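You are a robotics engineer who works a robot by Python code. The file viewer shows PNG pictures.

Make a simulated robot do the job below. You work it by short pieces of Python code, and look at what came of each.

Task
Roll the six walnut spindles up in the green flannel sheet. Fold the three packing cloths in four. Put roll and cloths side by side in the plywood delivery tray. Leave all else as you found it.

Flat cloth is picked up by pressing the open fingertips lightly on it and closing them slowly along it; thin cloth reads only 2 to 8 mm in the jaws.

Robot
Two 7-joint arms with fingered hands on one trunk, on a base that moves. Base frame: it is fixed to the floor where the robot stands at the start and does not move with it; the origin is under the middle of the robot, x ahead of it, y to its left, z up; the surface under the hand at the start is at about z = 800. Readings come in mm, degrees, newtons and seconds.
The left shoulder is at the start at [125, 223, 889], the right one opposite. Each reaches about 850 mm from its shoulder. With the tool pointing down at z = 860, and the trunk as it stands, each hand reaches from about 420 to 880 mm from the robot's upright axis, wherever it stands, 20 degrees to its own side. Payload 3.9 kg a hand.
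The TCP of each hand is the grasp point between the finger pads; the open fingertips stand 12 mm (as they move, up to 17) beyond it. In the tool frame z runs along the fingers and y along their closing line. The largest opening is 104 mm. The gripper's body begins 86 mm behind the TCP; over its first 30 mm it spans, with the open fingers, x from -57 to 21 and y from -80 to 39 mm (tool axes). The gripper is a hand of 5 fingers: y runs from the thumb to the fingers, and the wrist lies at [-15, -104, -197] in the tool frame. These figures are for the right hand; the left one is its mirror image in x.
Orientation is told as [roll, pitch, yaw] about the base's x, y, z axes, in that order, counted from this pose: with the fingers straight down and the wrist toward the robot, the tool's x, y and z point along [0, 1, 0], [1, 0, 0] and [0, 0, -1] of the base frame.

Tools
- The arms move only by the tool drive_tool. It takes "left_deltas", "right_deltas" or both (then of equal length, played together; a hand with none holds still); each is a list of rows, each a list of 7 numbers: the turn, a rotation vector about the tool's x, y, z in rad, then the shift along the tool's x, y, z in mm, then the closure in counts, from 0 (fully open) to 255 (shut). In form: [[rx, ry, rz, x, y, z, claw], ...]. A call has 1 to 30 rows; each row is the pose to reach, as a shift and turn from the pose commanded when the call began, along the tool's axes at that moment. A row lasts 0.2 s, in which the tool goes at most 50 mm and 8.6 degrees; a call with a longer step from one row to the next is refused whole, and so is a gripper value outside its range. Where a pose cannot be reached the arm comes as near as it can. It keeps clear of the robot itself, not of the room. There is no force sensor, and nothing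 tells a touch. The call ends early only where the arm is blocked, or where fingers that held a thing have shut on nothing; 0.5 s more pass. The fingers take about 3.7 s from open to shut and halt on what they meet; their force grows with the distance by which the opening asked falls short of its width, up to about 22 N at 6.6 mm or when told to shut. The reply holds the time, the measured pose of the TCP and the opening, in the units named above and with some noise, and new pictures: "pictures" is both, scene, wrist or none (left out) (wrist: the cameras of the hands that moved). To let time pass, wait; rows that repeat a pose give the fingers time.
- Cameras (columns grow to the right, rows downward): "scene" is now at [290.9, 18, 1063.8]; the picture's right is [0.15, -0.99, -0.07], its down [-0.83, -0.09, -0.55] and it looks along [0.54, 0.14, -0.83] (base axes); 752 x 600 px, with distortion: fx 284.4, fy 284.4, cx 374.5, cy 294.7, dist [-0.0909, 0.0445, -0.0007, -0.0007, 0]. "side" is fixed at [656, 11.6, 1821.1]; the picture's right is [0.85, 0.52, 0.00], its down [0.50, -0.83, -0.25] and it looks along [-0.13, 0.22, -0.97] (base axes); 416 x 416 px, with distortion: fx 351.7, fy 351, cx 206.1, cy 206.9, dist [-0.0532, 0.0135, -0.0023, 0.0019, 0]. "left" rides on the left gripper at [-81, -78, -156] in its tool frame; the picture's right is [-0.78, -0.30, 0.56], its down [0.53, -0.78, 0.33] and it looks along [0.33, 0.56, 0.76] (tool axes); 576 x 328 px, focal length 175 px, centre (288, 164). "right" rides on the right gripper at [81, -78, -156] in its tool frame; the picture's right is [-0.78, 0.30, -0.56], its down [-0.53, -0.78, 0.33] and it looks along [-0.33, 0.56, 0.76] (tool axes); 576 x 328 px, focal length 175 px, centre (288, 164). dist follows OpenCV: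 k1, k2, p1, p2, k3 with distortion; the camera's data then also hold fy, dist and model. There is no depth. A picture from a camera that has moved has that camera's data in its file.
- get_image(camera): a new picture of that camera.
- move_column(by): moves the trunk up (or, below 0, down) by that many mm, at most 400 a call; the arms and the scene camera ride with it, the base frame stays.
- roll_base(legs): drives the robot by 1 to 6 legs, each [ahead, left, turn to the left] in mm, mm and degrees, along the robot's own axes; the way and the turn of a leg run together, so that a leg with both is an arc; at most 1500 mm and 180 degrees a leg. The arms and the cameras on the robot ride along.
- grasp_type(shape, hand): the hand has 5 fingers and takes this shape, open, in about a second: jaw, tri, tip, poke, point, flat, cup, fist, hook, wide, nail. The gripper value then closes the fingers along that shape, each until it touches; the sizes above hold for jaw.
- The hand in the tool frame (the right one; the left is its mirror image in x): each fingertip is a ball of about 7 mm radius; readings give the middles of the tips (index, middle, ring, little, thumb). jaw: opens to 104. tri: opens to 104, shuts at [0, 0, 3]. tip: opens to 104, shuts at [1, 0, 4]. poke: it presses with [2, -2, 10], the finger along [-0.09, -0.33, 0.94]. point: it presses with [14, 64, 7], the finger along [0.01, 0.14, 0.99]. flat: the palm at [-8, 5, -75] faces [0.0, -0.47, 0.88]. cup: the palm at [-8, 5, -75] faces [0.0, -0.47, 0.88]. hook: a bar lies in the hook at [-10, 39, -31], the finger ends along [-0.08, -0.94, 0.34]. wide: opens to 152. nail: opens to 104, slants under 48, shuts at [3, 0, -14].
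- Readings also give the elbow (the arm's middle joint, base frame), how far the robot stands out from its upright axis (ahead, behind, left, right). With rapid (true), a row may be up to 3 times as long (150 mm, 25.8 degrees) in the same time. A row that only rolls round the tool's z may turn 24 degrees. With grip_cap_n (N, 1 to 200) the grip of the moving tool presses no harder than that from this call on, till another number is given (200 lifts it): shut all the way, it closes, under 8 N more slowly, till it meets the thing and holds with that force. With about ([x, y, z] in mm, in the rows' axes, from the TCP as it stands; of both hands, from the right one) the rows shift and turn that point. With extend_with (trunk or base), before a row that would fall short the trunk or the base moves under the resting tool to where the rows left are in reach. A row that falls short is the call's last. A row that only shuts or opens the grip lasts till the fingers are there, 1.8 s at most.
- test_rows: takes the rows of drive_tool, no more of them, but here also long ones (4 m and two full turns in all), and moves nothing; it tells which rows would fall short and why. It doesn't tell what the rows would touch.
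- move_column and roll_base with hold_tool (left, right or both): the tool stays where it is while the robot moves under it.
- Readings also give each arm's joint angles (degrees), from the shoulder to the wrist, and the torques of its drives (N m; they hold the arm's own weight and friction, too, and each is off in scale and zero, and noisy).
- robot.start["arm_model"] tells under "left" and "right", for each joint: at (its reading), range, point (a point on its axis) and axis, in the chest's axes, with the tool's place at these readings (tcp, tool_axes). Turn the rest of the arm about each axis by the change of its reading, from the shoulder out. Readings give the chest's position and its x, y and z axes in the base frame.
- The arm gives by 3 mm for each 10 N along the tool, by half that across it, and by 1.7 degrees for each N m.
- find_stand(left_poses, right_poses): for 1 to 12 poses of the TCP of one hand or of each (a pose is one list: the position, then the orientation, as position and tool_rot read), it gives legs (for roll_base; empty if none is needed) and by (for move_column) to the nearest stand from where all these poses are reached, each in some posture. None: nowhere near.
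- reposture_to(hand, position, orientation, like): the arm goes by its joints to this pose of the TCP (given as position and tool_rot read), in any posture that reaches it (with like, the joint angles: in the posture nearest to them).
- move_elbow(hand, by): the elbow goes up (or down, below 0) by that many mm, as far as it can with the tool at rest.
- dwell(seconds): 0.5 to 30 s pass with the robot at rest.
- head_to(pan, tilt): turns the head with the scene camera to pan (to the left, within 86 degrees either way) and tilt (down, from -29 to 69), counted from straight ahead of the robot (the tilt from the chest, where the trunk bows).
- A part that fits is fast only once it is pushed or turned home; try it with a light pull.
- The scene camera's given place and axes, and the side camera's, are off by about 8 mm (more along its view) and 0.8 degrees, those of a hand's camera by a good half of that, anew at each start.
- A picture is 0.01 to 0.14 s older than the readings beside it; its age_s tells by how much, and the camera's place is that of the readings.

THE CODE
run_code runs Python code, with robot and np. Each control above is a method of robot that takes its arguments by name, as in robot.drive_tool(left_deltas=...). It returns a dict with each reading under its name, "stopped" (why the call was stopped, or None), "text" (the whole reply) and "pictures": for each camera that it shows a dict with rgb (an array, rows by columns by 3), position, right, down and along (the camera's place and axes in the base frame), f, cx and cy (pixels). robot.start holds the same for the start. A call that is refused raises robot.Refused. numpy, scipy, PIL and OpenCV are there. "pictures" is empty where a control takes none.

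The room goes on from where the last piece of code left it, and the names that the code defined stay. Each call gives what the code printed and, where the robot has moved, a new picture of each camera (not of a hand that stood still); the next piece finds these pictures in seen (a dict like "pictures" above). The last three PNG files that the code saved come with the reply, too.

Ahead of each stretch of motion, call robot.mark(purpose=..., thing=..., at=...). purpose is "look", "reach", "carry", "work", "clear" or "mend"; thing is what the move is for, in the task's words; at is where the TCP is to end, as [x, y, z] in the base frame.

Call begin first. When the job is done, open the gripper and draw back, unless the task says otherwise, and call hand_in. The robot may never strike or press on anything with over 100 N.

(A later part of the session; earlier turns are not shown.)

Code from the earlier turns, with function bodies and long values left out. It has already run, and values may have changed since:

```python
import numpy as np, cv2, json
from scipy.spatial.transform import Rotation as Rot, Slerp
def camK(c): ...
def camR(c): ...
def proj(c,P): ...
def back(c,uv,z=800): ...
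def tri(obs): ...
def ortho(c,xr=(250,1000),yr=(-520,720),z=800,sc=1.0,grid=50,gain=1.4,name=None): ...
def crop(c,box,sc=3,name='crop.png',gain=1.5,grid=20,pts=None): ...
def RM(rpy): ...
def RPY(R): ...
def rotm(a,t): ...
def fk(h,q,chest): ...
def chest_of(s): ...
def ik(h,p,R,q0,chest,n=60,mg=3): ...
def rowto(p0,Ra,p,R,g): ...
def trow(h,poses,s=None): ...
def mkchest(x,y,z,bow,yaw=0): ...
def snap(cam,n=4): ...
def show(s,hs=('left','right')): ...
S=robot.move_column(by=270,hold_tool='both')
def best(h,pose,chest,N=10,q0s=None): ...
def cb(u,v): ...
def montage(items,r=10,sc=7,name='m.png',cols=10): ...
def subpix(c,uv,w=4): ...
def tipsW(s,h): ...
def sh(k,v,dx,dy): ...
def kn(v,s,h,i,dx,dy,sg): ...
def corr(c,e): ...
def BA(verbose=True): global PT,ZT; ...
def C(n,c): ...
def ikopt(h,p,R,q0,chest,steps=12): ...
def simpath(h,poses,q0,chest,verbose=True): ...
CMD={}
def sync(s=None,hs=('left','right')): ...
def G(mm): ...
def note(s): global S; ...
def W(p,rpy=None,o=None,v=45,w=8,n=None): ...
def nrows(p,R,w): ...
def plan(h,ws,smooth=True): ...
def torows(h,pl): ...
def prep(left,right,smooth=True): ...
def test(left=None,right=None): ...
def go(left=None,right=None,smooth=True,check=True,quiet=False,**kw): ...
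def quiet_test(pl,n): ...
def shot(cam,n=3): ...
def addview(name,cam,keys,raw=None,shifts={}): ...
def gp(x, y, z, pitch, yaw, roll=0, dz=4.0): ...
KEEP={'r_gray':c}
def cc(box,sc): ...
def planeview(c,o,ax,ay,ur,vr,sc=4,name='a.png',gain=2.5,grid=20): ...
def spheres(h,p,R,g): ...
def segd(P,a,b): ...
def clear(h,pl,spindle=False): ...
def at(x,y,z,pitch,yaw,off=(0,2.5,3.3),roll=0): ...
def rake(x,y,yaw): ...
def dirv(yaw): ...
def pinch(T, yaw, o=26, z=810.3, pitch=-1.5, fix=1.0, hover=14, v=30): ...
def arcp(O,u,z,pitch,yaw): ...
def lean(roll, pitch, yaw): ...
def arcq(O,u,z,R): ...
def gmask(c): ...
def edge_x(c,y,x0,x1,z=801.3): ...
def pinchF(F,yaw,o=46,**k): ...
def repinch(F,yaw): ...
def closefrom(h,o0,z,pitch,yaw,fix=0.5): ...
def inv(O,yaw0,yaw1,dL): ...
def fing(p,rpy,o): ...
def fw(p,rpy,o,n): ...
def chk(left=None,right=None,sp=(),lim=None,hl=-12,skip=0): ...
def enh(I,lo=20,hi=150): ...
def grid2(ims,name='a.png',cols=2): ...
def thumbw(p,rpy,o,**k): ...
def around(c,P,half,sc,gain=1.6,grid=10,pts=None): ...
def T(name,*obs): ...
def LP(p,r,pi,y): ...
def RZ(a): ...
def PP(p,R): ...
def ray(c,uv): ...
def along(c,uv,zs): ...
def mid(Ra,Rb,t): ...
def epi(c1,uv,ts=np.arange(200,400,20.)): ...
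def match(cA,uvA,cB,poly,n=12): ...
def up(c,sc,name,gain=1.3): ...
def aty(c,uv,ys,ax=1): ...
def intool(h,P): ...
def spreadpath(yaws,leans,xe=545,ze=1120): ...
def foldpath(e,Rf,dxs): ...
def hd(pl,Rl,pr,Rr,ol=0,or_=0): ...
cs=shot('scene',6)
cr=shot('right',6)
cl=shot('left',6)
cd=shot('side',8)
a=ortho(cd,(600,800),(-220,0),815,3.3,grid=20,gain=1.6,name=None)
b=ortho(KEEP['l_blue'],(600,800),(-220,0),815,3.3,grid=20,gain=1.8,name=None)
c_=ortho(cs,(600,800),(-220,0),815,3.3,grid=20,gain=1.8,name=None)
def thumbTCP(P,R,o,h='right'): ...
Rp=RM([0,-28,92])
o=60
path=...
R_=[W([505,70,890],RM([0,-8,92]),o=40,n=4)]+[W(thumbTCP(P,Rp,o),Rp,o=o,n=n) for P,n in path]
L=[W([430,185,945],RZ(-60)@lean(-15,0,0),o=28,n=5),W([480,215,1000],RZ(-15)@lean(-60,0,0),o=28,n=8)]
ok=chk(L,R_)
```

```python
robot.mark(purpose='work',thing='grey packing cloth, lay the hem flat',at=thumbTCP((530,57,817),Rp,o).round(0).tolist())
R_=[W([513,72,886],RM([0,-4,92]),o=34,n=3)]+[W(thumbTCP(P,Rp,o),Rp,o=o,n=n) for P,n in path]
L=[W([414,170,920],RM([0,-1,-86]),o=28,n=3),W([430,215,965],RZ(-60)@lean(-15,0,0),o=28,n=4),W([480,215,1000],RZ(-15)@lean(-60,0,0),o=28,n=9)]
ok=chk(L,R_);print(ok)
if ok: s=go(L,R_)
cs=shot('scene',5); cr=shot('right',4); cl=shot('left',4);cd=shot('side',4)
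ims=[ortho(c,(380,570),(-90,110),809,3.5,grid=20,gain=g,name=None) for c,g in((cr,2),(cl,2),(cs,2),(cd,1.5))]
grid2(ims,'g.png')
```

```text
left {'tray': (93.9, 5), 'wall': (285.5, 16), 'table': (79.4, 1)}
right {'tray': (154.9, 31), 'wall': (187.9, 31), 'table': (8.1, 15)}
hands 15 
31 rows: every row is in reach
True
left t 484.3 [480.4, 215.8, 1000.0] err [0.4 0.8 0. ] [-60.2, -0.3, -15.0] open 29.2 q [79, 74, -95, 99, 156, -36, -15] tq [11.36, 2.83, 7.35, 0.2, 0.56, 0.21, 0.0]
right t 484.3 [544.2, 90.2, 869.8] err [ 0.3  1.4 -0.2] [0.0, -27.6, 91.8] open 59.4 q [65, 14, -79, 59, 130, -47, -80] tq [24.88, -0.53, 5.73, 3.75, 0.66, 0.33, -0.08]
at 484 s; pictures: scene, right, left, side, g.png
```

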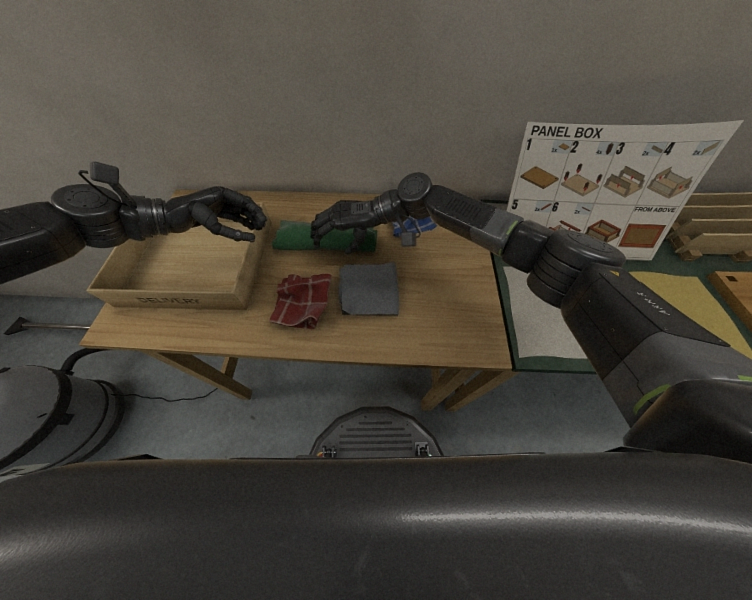

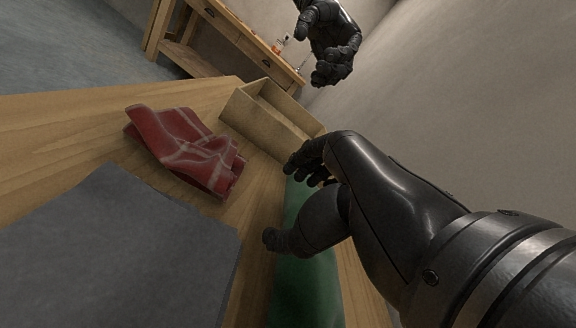

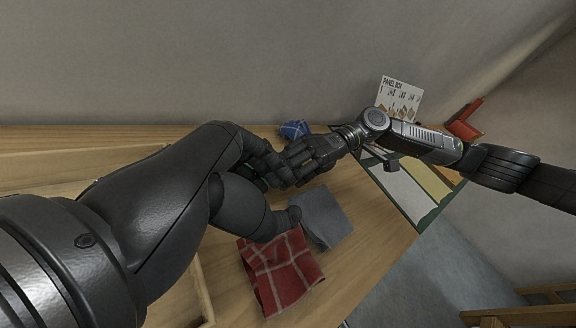

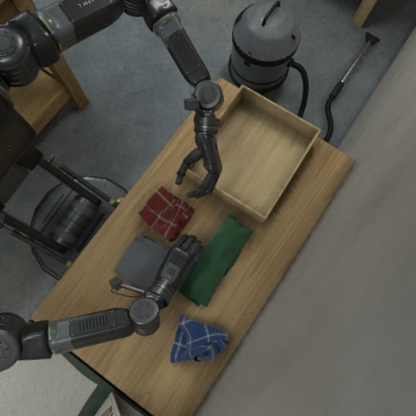

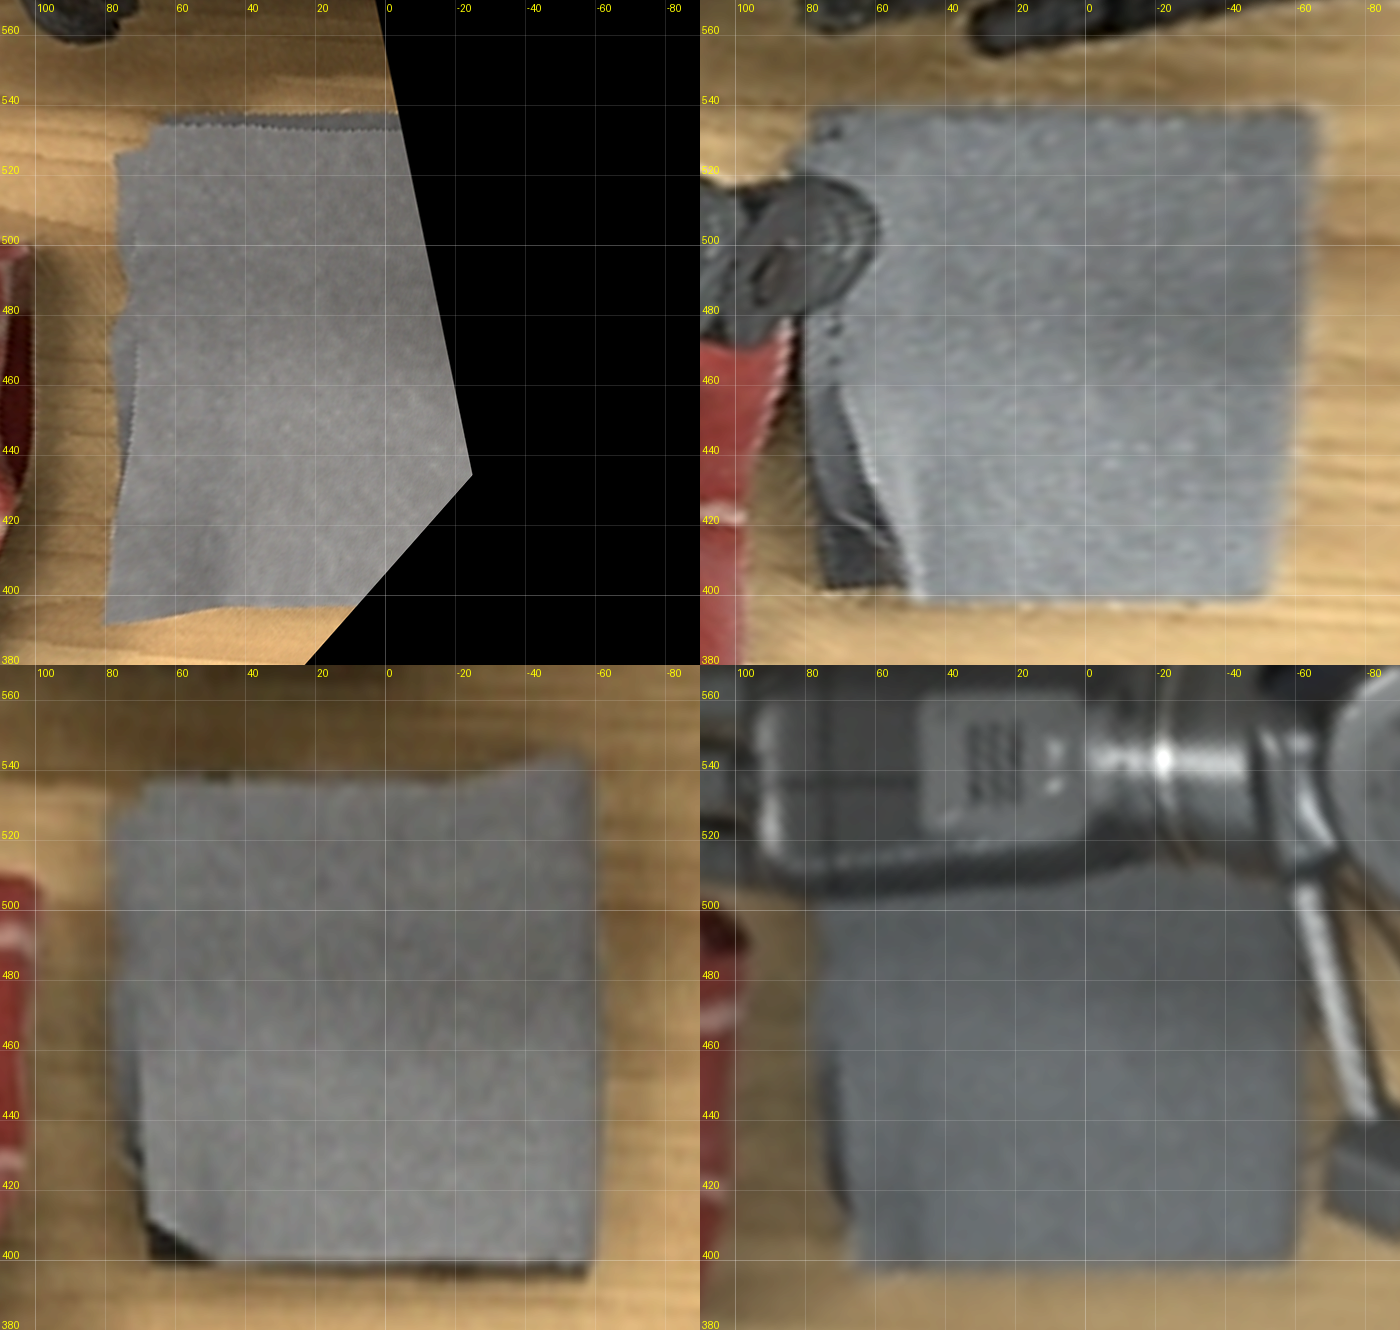

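```python
print('poster',back(cs,[(496,252),(560,255)],801).round(0))
yawb=36;Rb=RM([0,-48,yawb]);ob=20
Pth=np.array([694.4,-117.2,815.]);db=dirv(yawb)
robot.mark(purpose='reach',thing='blue packing cloth, corner',at=thumbTCP(Pth,Rb,ob).round(0).tolist())
R_=[W([585,-40,905],RM([0,-36,66]),o=40,n=5),W(thumbTCP(Pth-db*60+[0,0,25],Rb,ob),Rb,o=ob,n=5),W(thumbTCP(Pth-db*42+[0,0,3],Rb,ob),Rb,o=ob,n=3)]
ok=chk(None,R_+[W(thumbTCP(Pth,Rb,ob),Rb,o=ob,n=3)]);print(ok)
P,r=spheres('right',R_[-1]['p'],Rb,G(ob));print(P[-4:].round(0))
```

```text
poster [[ 582. -331.  801.]
 [ 572. -507.  801.]]
right {'tray': (170.7, 1), 'wall': (67.5, 16), 'table': (7.1, 16)}
hands 126 
16 rows: every row is in reach
True
[[ 547. -243.  882.]
 [ 502. -275.  887.]
 [ 464. -173.  883.]
 [ 502. -201.  880.]]
at 484 s; pictures: scene, side
```

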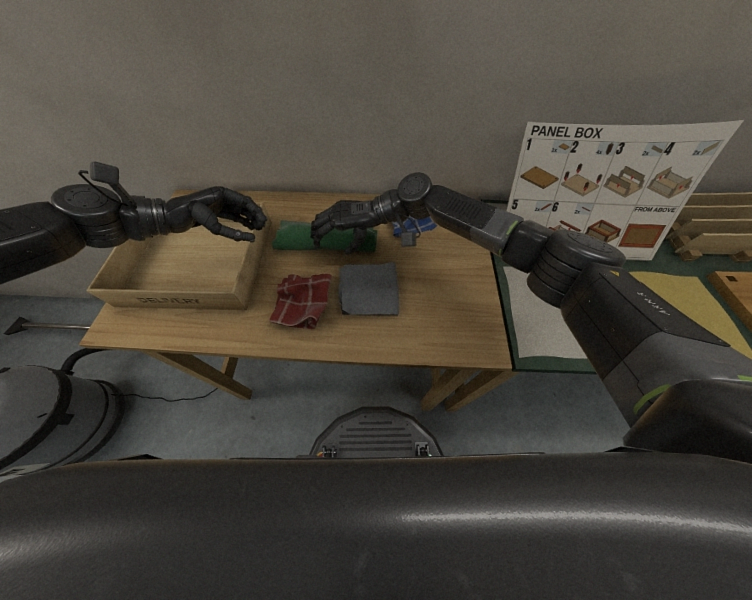

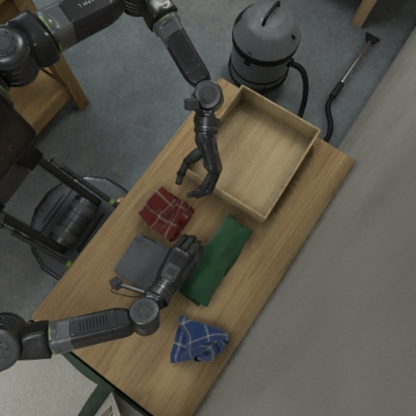

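```python
s=go(None,R_)
cs=shot('scene',4); cr=shot('right',4); cl=shot('left',4);cd=shot('side',4)
K1=np.array([697,-135,821.6])
pts=np.array([K1,[688,-108,829],Pth])
a=around(cr,K1,55,6.5,gain=2.0,pts=pts);b=around(cs,K1,35,10,gain=2.0,pts=pts);c_=around(cl,K1,30,12,gain=2,pts=pts);d_=around(cd,K1,30,12,gain=1.6,pts=pts)
grid2([a,b,c_,d_],'g.png')
```

```text
right t 487.3 [668.4, -135.2, 833.1] err [0.1 1.  0.3] [-0.1, -48.1, 36.1] open 19.6 q [32, 26, -38, 66, 139, -17, -103] tq [19.99, 2.62, 4.04, 7.21, 0.18, -0.31, -0.04]
at 487 s; pictures: scene, right, side, g.png
```

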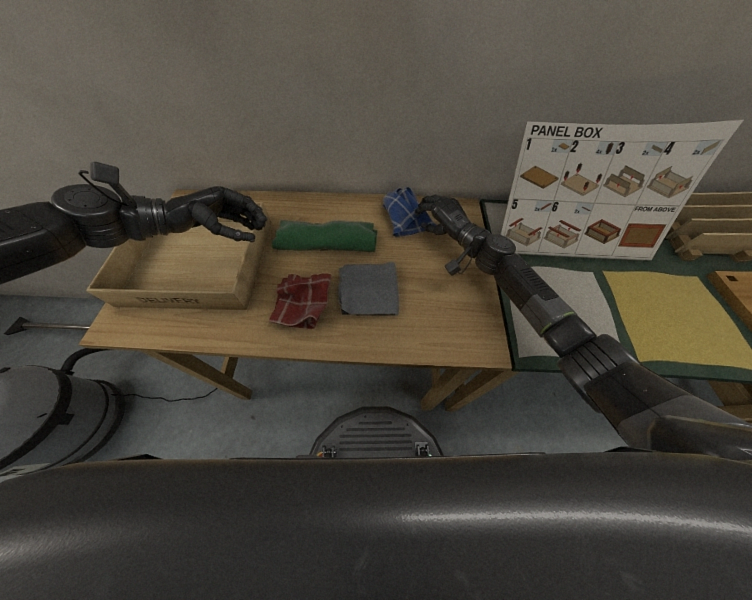

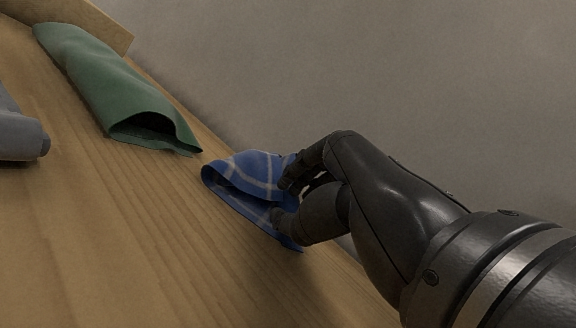

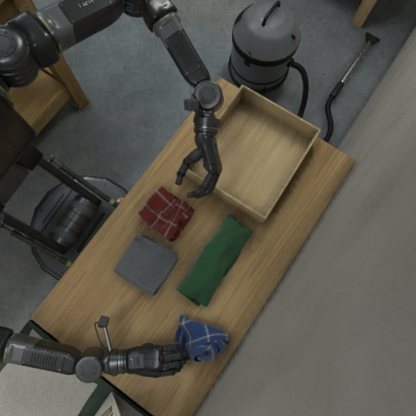

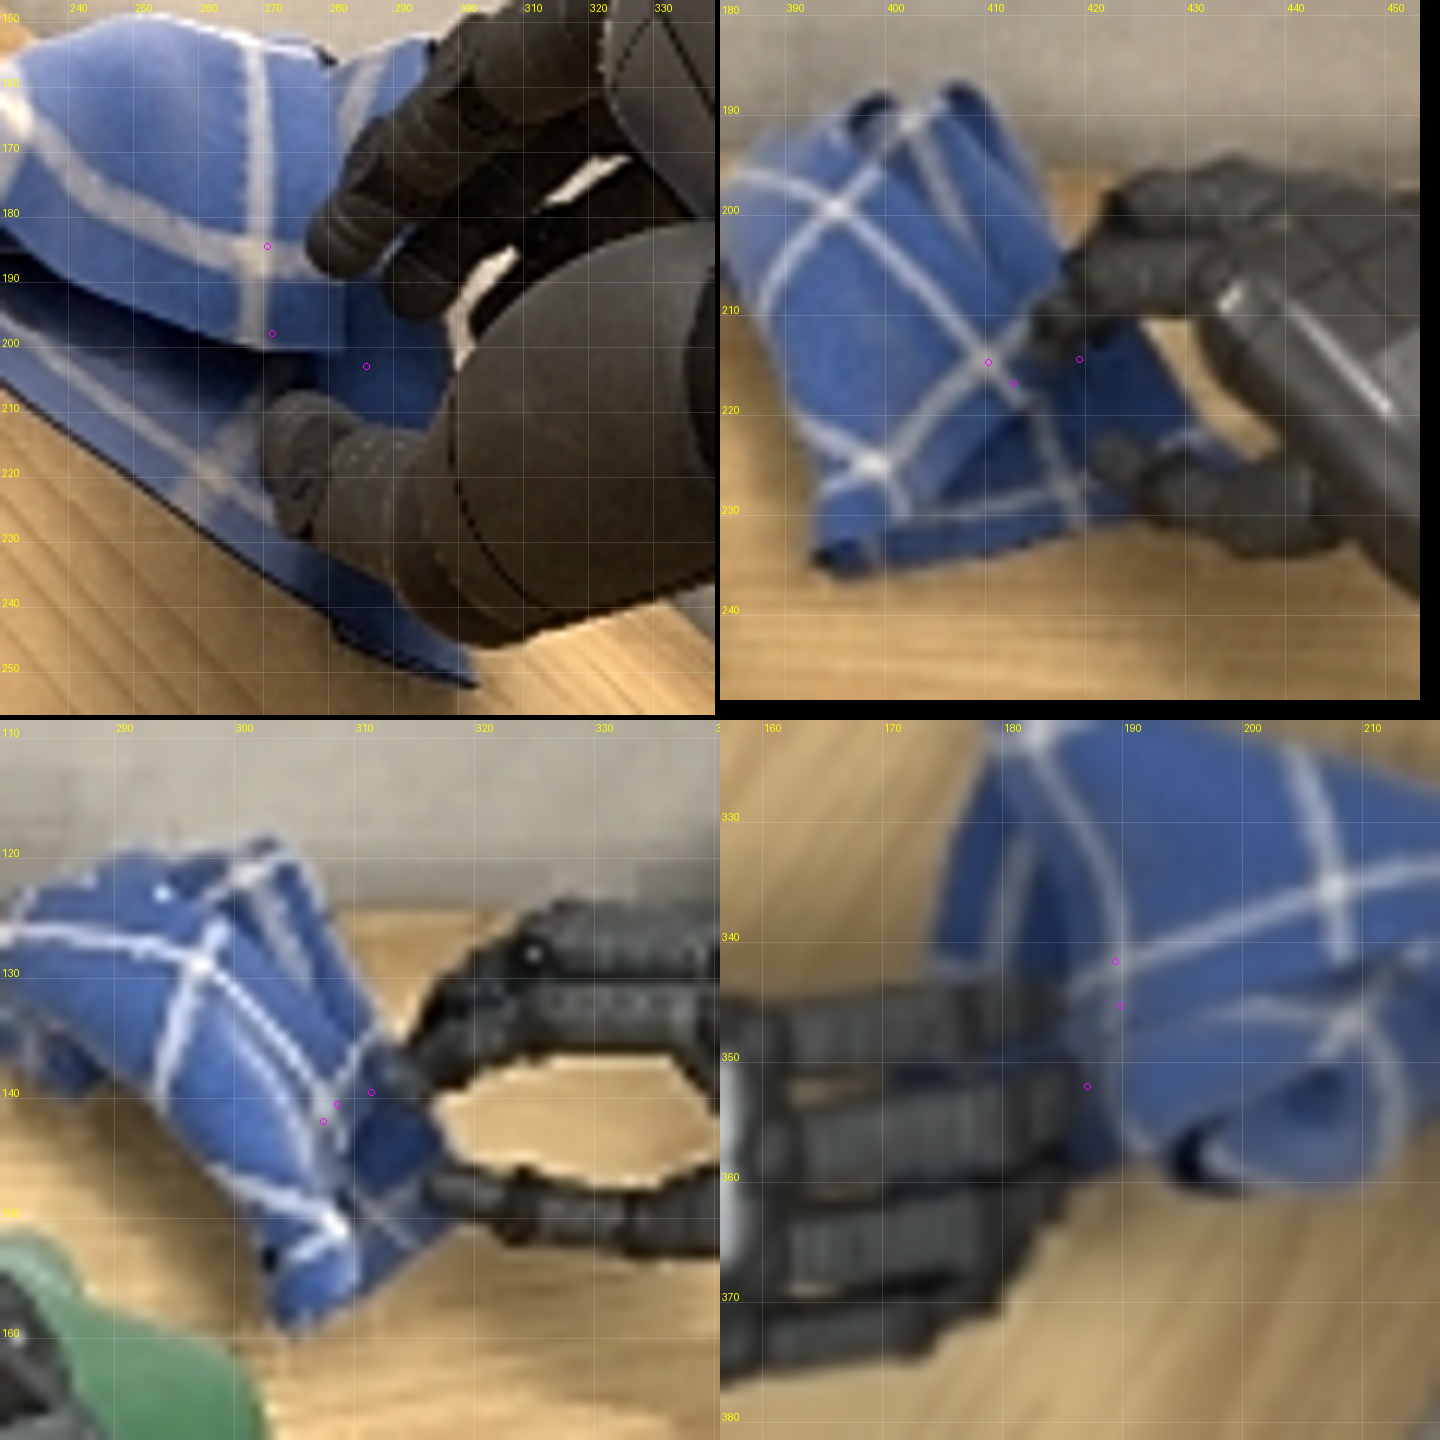

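```python
lb=KEEP['l_blue']
K1=T('K1',(cr,(282.5,200.5)),(lb,(395,20.5)))
X11=T('X11',(cr,(268,187)),(lb,(384,32)),(cs,(410,214.7)),(cd,(190,343)))
EA=T('edgeA stripe',(cr,(268,200.3)),(lb,(393.7,32.5)))
X21=T('X21',(cr,(232,163.5)),(lb,(391,53)),(cs,(399,225)))
print(tipsW(S,'right').round(1));print(proj(cr,tipsW(S,'right')).round(0))
# lower layer crossing
T('low',(cr,(261,221)),(lb,(410,36)))
```

```text
K1 [ 693.7 -131.4  823.3] [1.5, 1.5]
X11 [ 691.4 -108.4  825.5] [2.8, 1.9, 0.6, 2.3]
edgeA stripe [ 685.7 -119.1  814.6] [2.1, 2.1]
X21 [647.1 -74.2 831.1] [1.9, 1.5, 0.5]
[[ 676.7 -122.   843.1]
 [ 686.6 -135.8  842.7]
 [ 695.2 -149.9  845.9]
 [ 696.8 -166.4  856. ]
 [ 661.1 -141.2  817.6]]
[[283. 182.]
 [294. 190.]
 [307. 195.]
 [324. 198.]
 [278. 214.]]
low [ 668.5 -131.7  798.7] [2.8, 2.8]
at 487 s; pictures: none, as the robot has not moved
```

```python
R_=[W(thumbTCP((672,-132,812.6),Rb,ob),Rb,o=ob,n=2),W(thumbTCP((684,-123,812.3),Rb,ob),Rb,o=ob,n=2),W(thumbTCP((696,-113.5,814),Rb,ob),Rb,o=ob,n=3)]
if chk(None,R_): s=go(None,R_)
cs=shot('scene',4); cr=shot('right',4); cl=shot('left',4);cd=shot('side',4)
pts=tipsW(S,'right')[[0,4]]
a=around(cr,pts[1],55,6.5,gain=2.0,pts=pts);b=around(cs,K1,35,10,gain=2.0,pts=pts);c_=around(cl,K1,30,12,gain=2,pts=pts);d_=around(cd,K1,30,12,gain=1.6,pts=pts)
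grid2([a,b,c_,d_],'g.png')
```

```text
right {'tray': (369.3, 7), 'wall': (66.1, 7), 'table': (4.4, 4)}
hands 332 
7 rows: every row is in reach
right t 489.5 [704.2, -107.3, 829.1] err [0.3 0.5 0.3] [-0.1, -48.0, 36.1] open 19.6 q [38, 18, -36, 54, 137, -20, -106] tq [22.57, 0.97, 3.72, 6.64, 0.34, -0.52, -0.18]
at 490 s; pictures: scene, right, side, g.png
```

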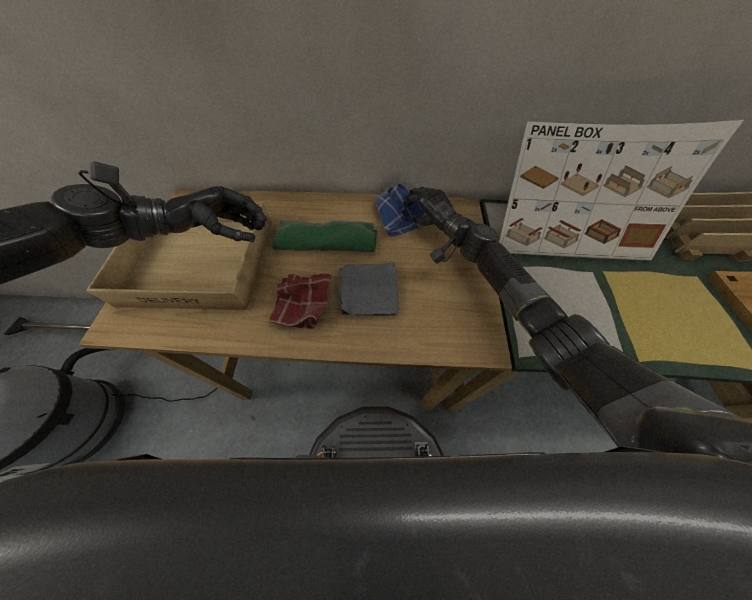

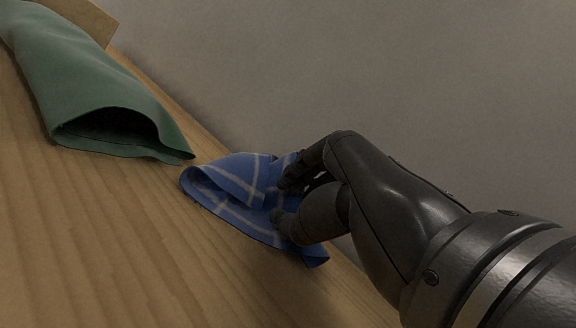

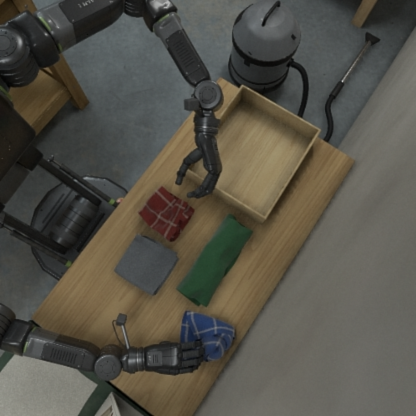

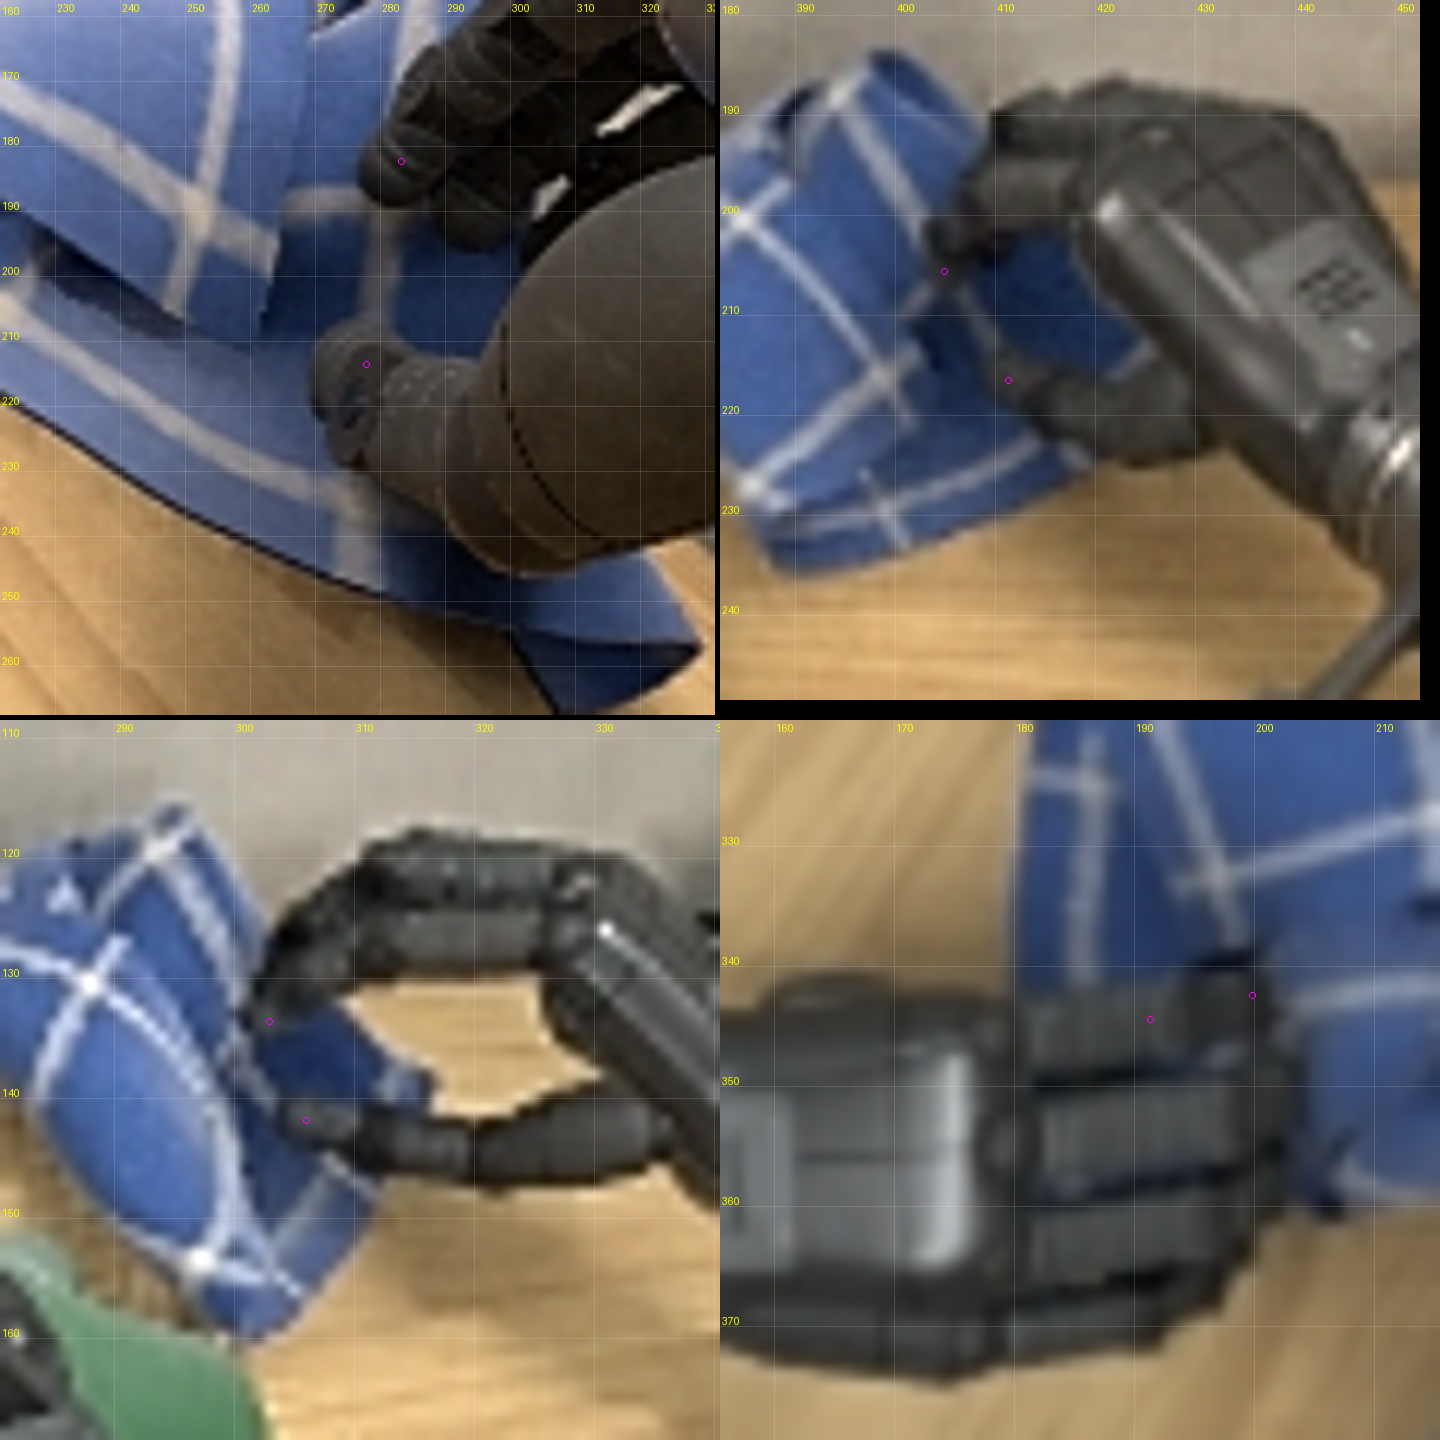

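```python
cs=shot('scene',6); cr=shot('right',5); cl=shot('left',6);cd=shot('side',6)
a=crop(cr,(175,140,300,245),6,None,gain=2.0,grid=10)
b=crop(cs,(375,182,425,240),12,None,gain=2.2,grid=10)
c_=crop(cl,(278,112,322,164),14,None,gain=2.0,grid=10)
d_=crop(cd,(175,305,240,365),11,None,gain=1.7,grid=10)
grid2([a,b,c_,d_],'g.png')
```

```text
at 490 s; pictures: g.png
```

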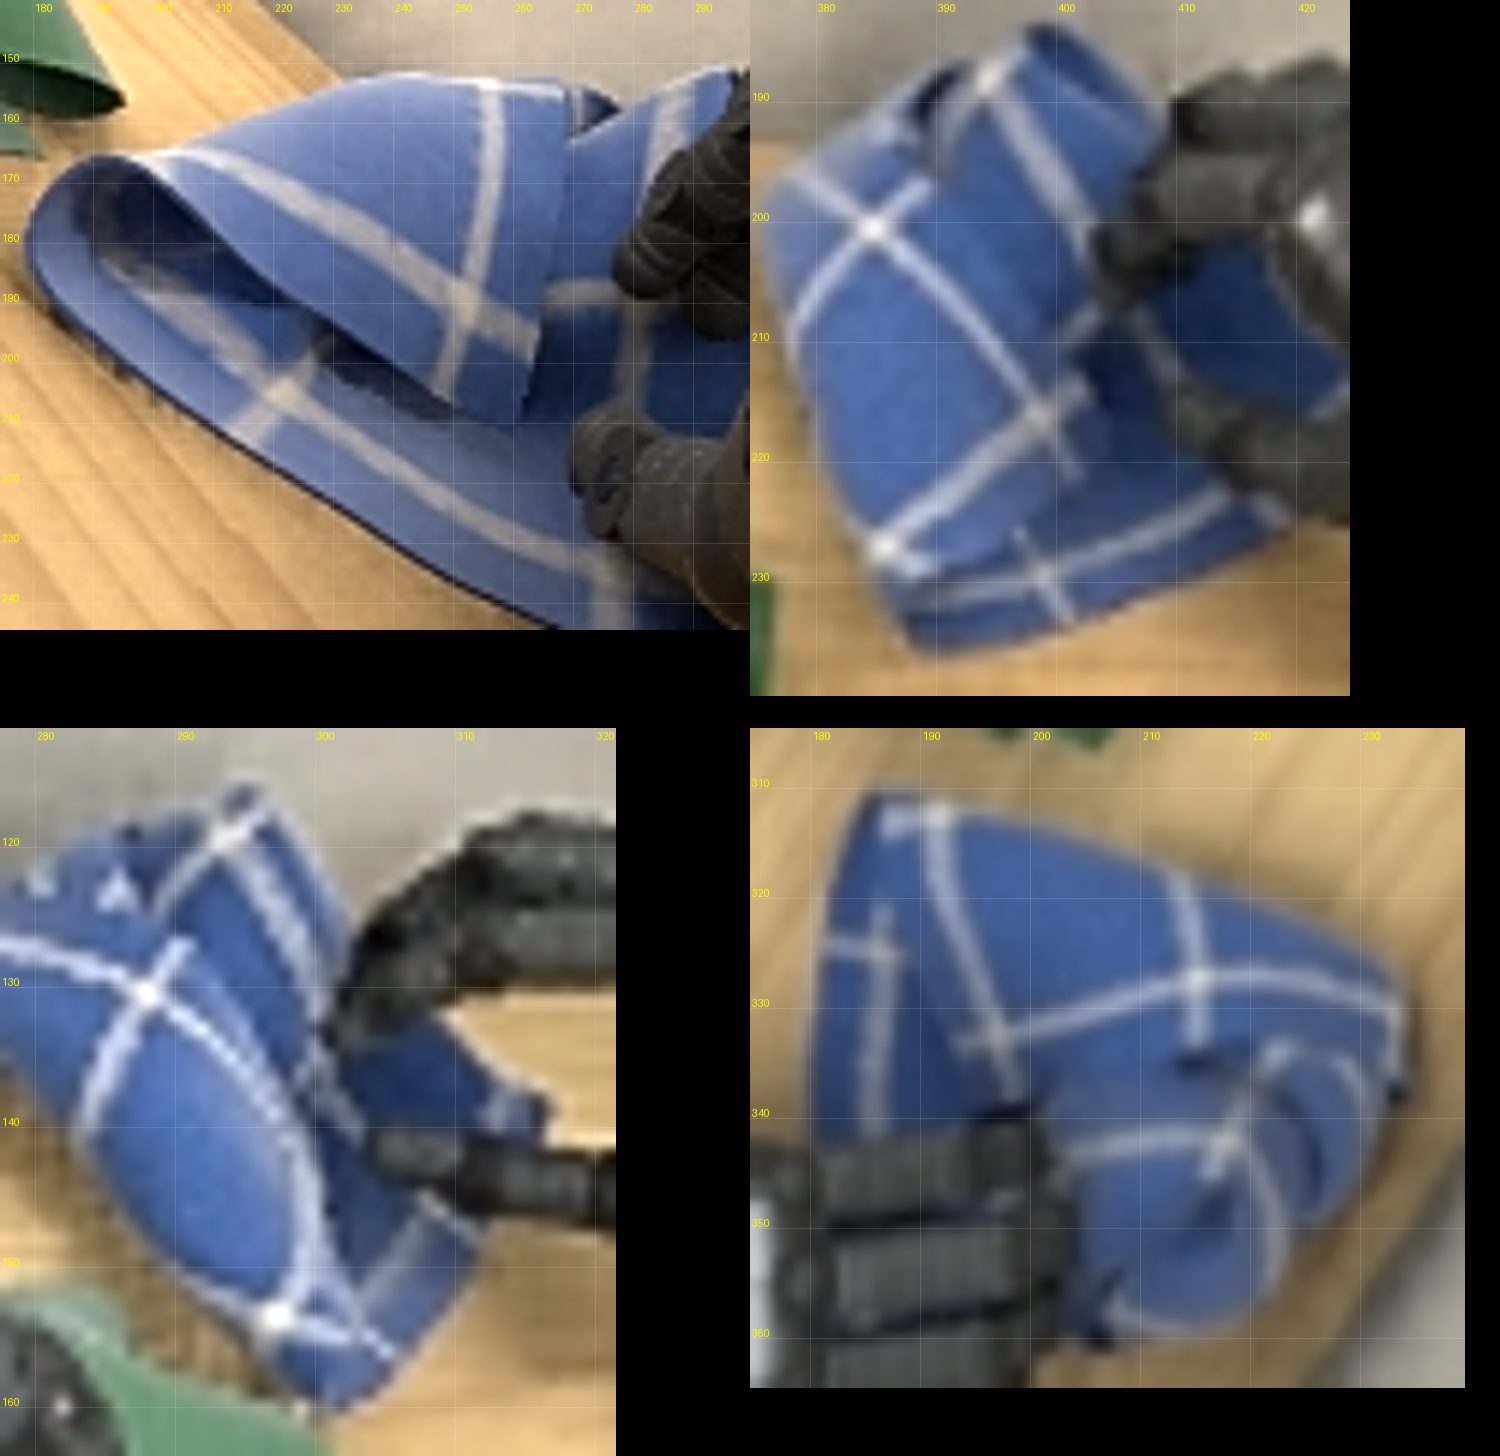

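```python
X11=T('X11',(cr,(251.5,191)),(cs,(398.7,216)),(cd,(197,332.5)))
EA=T('EA',(cr,(248,206)),(cs,(401.7,221)),(cd,(193,333.7)))
EB=T('EB',(cr,(264,197)),(cs,(402,213)),(cd,(199,338)))
X12=T('X12',(cr,(256,154)),(cs,(384.7,200.5)),(cd,(215,327.7)),(cl,(288,130.5)))
X21=T('X21',(cr,(203,166)),(cs,(385.7,227)),(cd,(191.5,312.5)),(cl,(297.3,153.5)))
Lo=T('low3',(cr,(221,205.5)),(cs,(399,229.7)),(cd,(186.5,325)))
print(EA+EB-X11, proj(cr,np.array([EA+EB-X11])))
print(T('K2fold',(cr,(329,257.5)),(cl,(316.5,139))))
```

```text
X11 [694.  -77.6 815.5] [2.0, 2.2, 1.1]
EA [686.5 -86.8 804. ] [1.8, 2.1, 1.2]
EB [706.6 -87.9 815. ] [1.5, 2.0, 1.0]
X12 [728.  -39.  842.4] [1.1, 0.9, 1.7, 1.1]
X21 [653.8 -40.1 816. ] [0.9, 1.0, 1.6, 1.3]
low3 [658.1 -77.  800.1] [2.1, 1.6, 0.9]
[699.1402945  -97.11263614 803.51696995] [[261.82718501 210.33807979]]
K2fold [ 705.3 -177.1  812. ] [0.8, 0.8]
[ 705.2616067  -177.09163896  812.01185945]
at 490 s; pictures: none, as the robot has not moved
```

```python
Lx=T('low X',(cr,(279,189)),(cs,(404.5,207)),(cl,(300.5,137)))
Ly=T('low X far',(cr,(286,156)),(cs,(394.3,188.3)),(cl,(293.5,119)),(cd,(217.5,342)))
Lz=T('low near',(cr,(276,234)),(cs,(414.5,222.5)),(cl,(308,146)))
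def Rrp(roll,pitch,yaw): return RZ(yaw)@RM([0,pitch,0])@Rot.from_euler('x',roll,degrees=True).as_matrix()
for roll in (0,-15,-25):
    Rq=RZ(51)@Rot.from_euler('x',roll,degrees=True).as_matrix()@RM([0,-18,0])
    p=thumbTCP((682,-93.5,809.8),Rq,22)
    print(roll,[ (p+Rq@np.array(t)).round(0).tolist() for t in [(6,18.5,4),(-11,18.5,4),(-28,18.5,0),(-43,19,-14)]])
```

```text
low X [715.2 -93.4 827.7] [1.7, 3.1, 4.7]
low X far [751.5 -65.6 864.5] [2.7, 1.0, 2.7, 2.4]
low near [ 687.9 -124.2  800.5] [1.2, 1.5, 0.4]
0 [[700.0, -62.0, 820.0], [713.0, -73.0, 820.0], [725.0, -84.0, 824.0], [735.0, -97.0, 837.0]]
-15 [[698.0, -61.0, 818.0], [711.0, -71.0, 822.0], [722.0, -82.0, 831.0], [728.0, -91.0, 847.0]]
-25 [[697.0, -60.0, 817.0], [709.0, -69.0, 824.0], [719.0, -79.0, 834.0], [722.0, -87.0, 853.0]]
at 490 s; pictures: none, as the robot has not moved
```

```python
crop(cr,(255,215,350,285),14,'r.png',gain=2.6,grid=10)
print(back(cr,[(308,268),(301,256),(318,265)],801.5).round(0))
```

```text
[[ 682. -165.  802.]
 [ 689. -156.  802.]
 [ 701. -173.  802.]]
at 490 s; pictures: r.png
```

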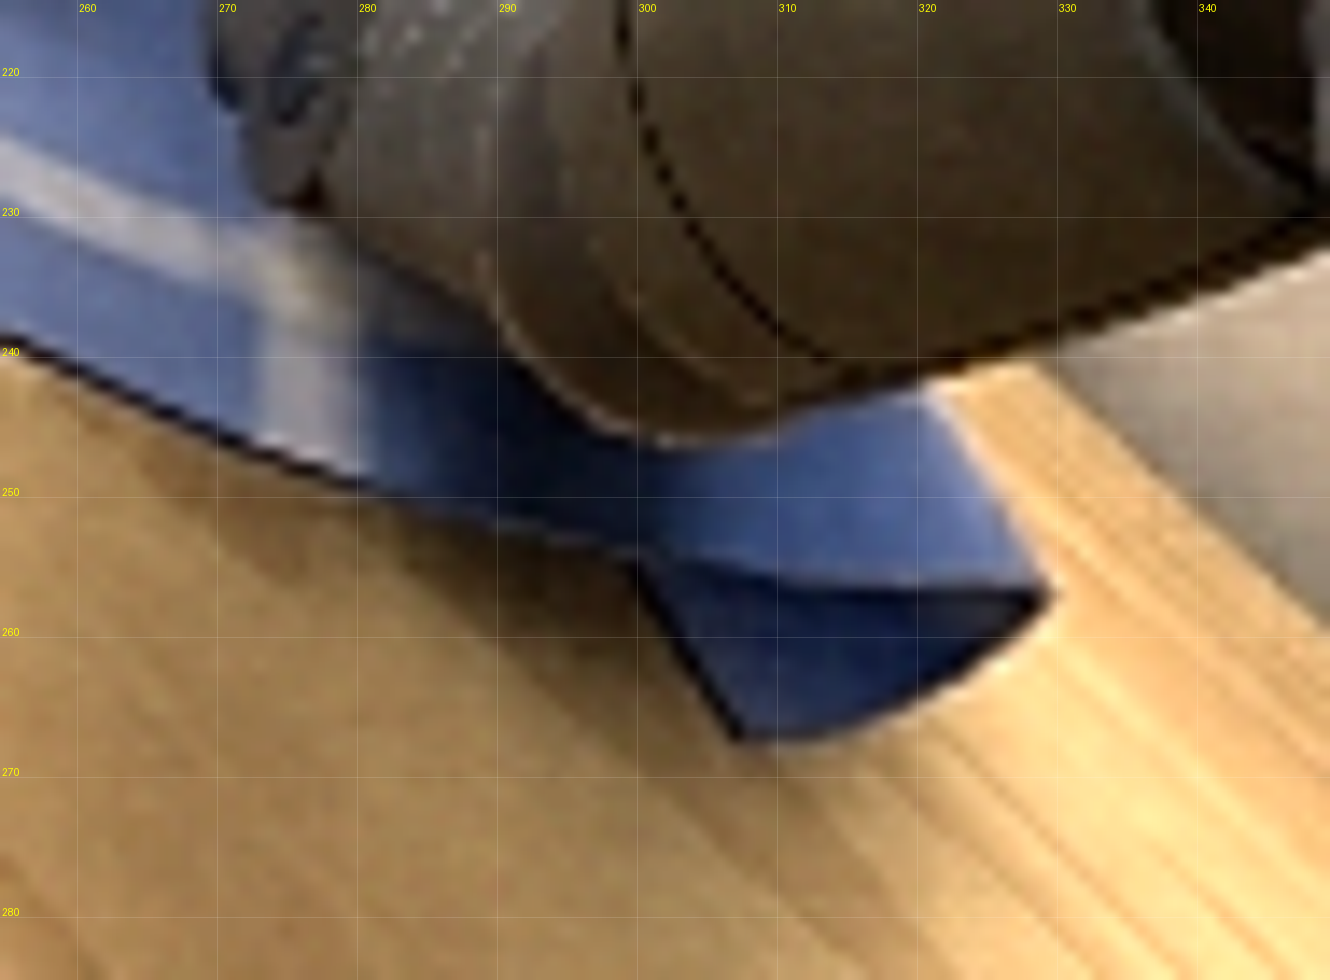

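```python
robot.mark(purpose='mend',thing='blue packing cloth, corner',at=[695,-165,811])
dB,cB=pinch((683,-167),10,o=30,z=811.2,pitch=-0.6,fix=0.15,hover=26)
p0=CMD['right'][0]
pre=[W(p0-db*22+[0,0,8],Rb,n=2),W([680,-150,850],RM([0,-26,24]),o=28,n=4)]
dB[0]['n']=4;dB[1]['n']=4
if chk(None,pre+dB+cB):
    s=go(None,pre+dB)
    s=go(None,cB,smooth=False,grip_cap_n=200)
    print(S['right_fingertips'])
    robot.mark(purpose='carry',thing='blue packing cloth',at=[560,-110,1170])
    s=go(None,[W(CMD['right'][0]+[-10,0,50],RM([0,-0.6,10]),n=4)])
cs=shot('scene',4); cr=shot('right',4); cl=shot('left',4);cd=shot('side',4)
P=CMD['right'][0]
a=around(cr,P,70,5,gain=2.0);b=around(cs,P,45,8,gain=2.0);c_=around(cl,P,40,9,gain=2);d_=around(cd,P,40,9,gain=1.6)
grid2([a,b,c_,d_],'g.png')
```

```text
right {'tray': (360.1, 14), 'wall': (40.7, 14), 'table': (-0.4, 19)}
hands 272 
22 rows: right hand would fall short: row 8, 9, 10, 11, 12, 13, 14, 15, 16, 17, 18, 19, 20, 21, 22 (row 8: joint 3, 5 at its end (1 is at the shoulder); short by 6.0 mm and 7.0 degrees; another posture of the arm reaches the last pose; with extend_with the robot looks for a place from which the rows are in reach)
at 490 s; pictures: scene, side, g.png
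```

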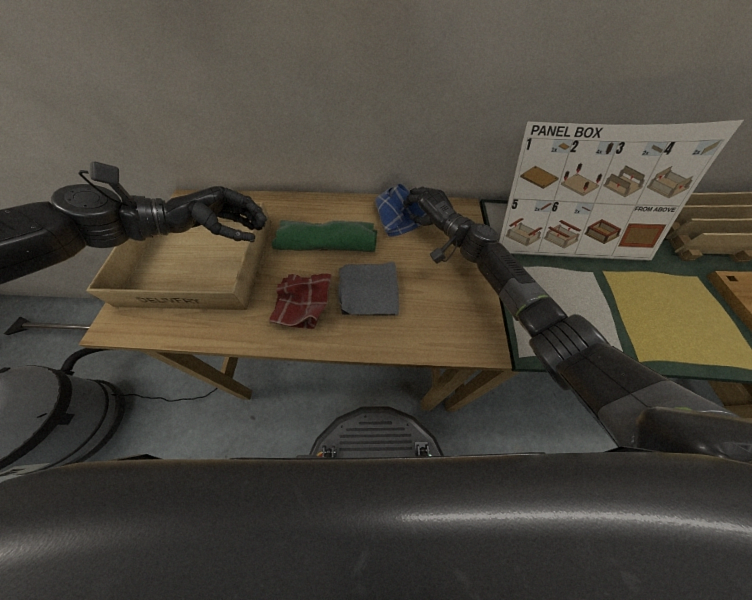

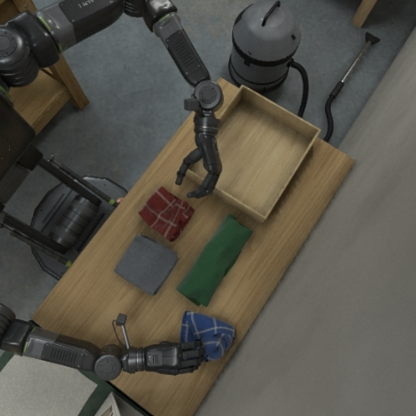

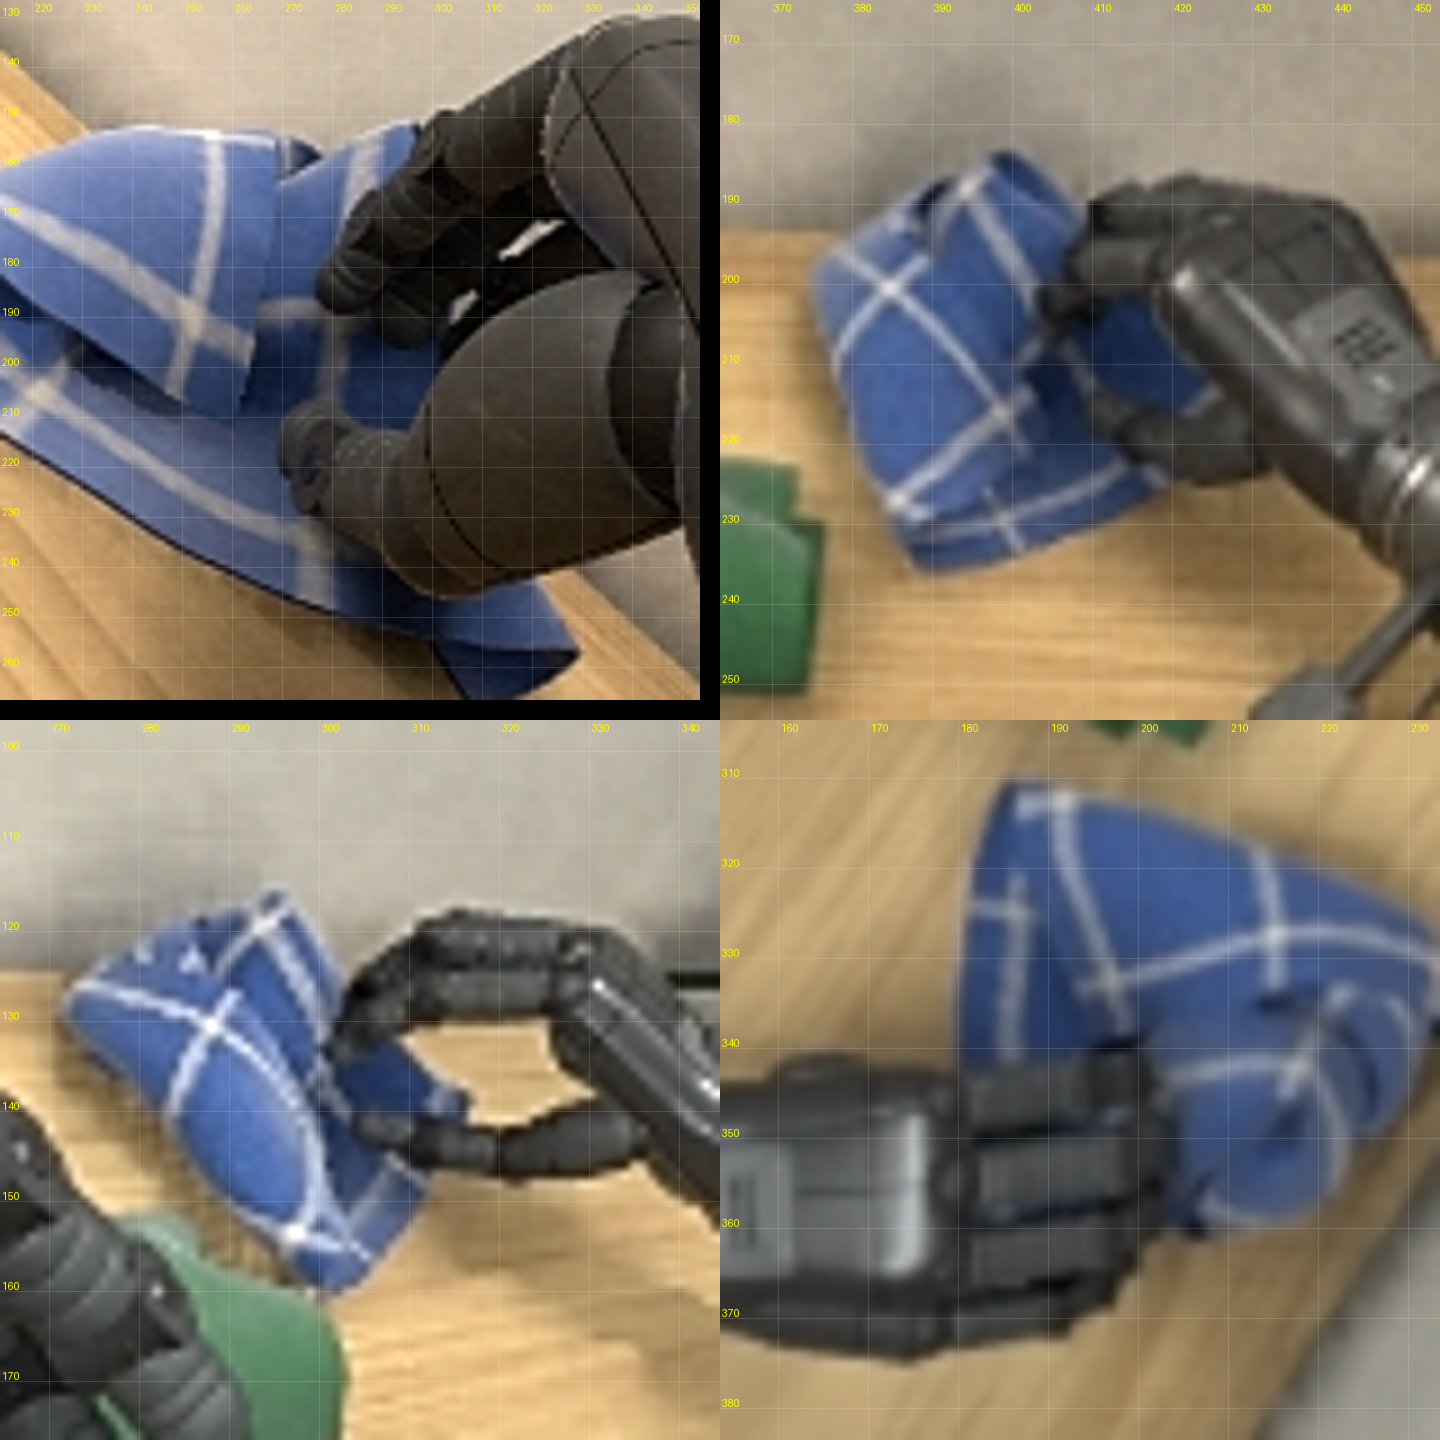

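```python
for yw,ym in [(25,45),(35,48),(15,45),(35,40)]:
    dB,cB=pinch((682,-168.5),yw,o=30,z=811.2,pitch=-0.6,fix=0.15,hover=26)
    pre=[W(p0-db*22+[0,0,8],Rb,n=2),W([680,-135,850],RM([0,-24,ym]),o=28,n=4)]
    dB[0]['n']=5;dB[1]['n']=4
    print(yw,ym,chk(None,pre+dB+cB))
```

```text
right {'tray': (372.3, 1), 'wall': (36.6, 15), 'table': (-0.4, 20)}
hands 292 
23 rows: every row is in reach
25 45 True
right {'tray': (372.3, 1), 'wall': (36.1, 15), 'table': (-0.4, 20)}
hands 308 
23 rows: every row is in reach
35 48 True
right {'tray': (368.9, 15), 'wall': (39.4, 15), 'table': (-0.4, 20)}
hands 279 
23 rows: every row is in reach
15 45 True
right {'tray': (372.3, 1), 'wall': (36.1, 15), 'table': (-0.4, 20)}
hands 308 
23 rows: every row is in reach
35 40 True
at 490 s; pictures: scene, side
```

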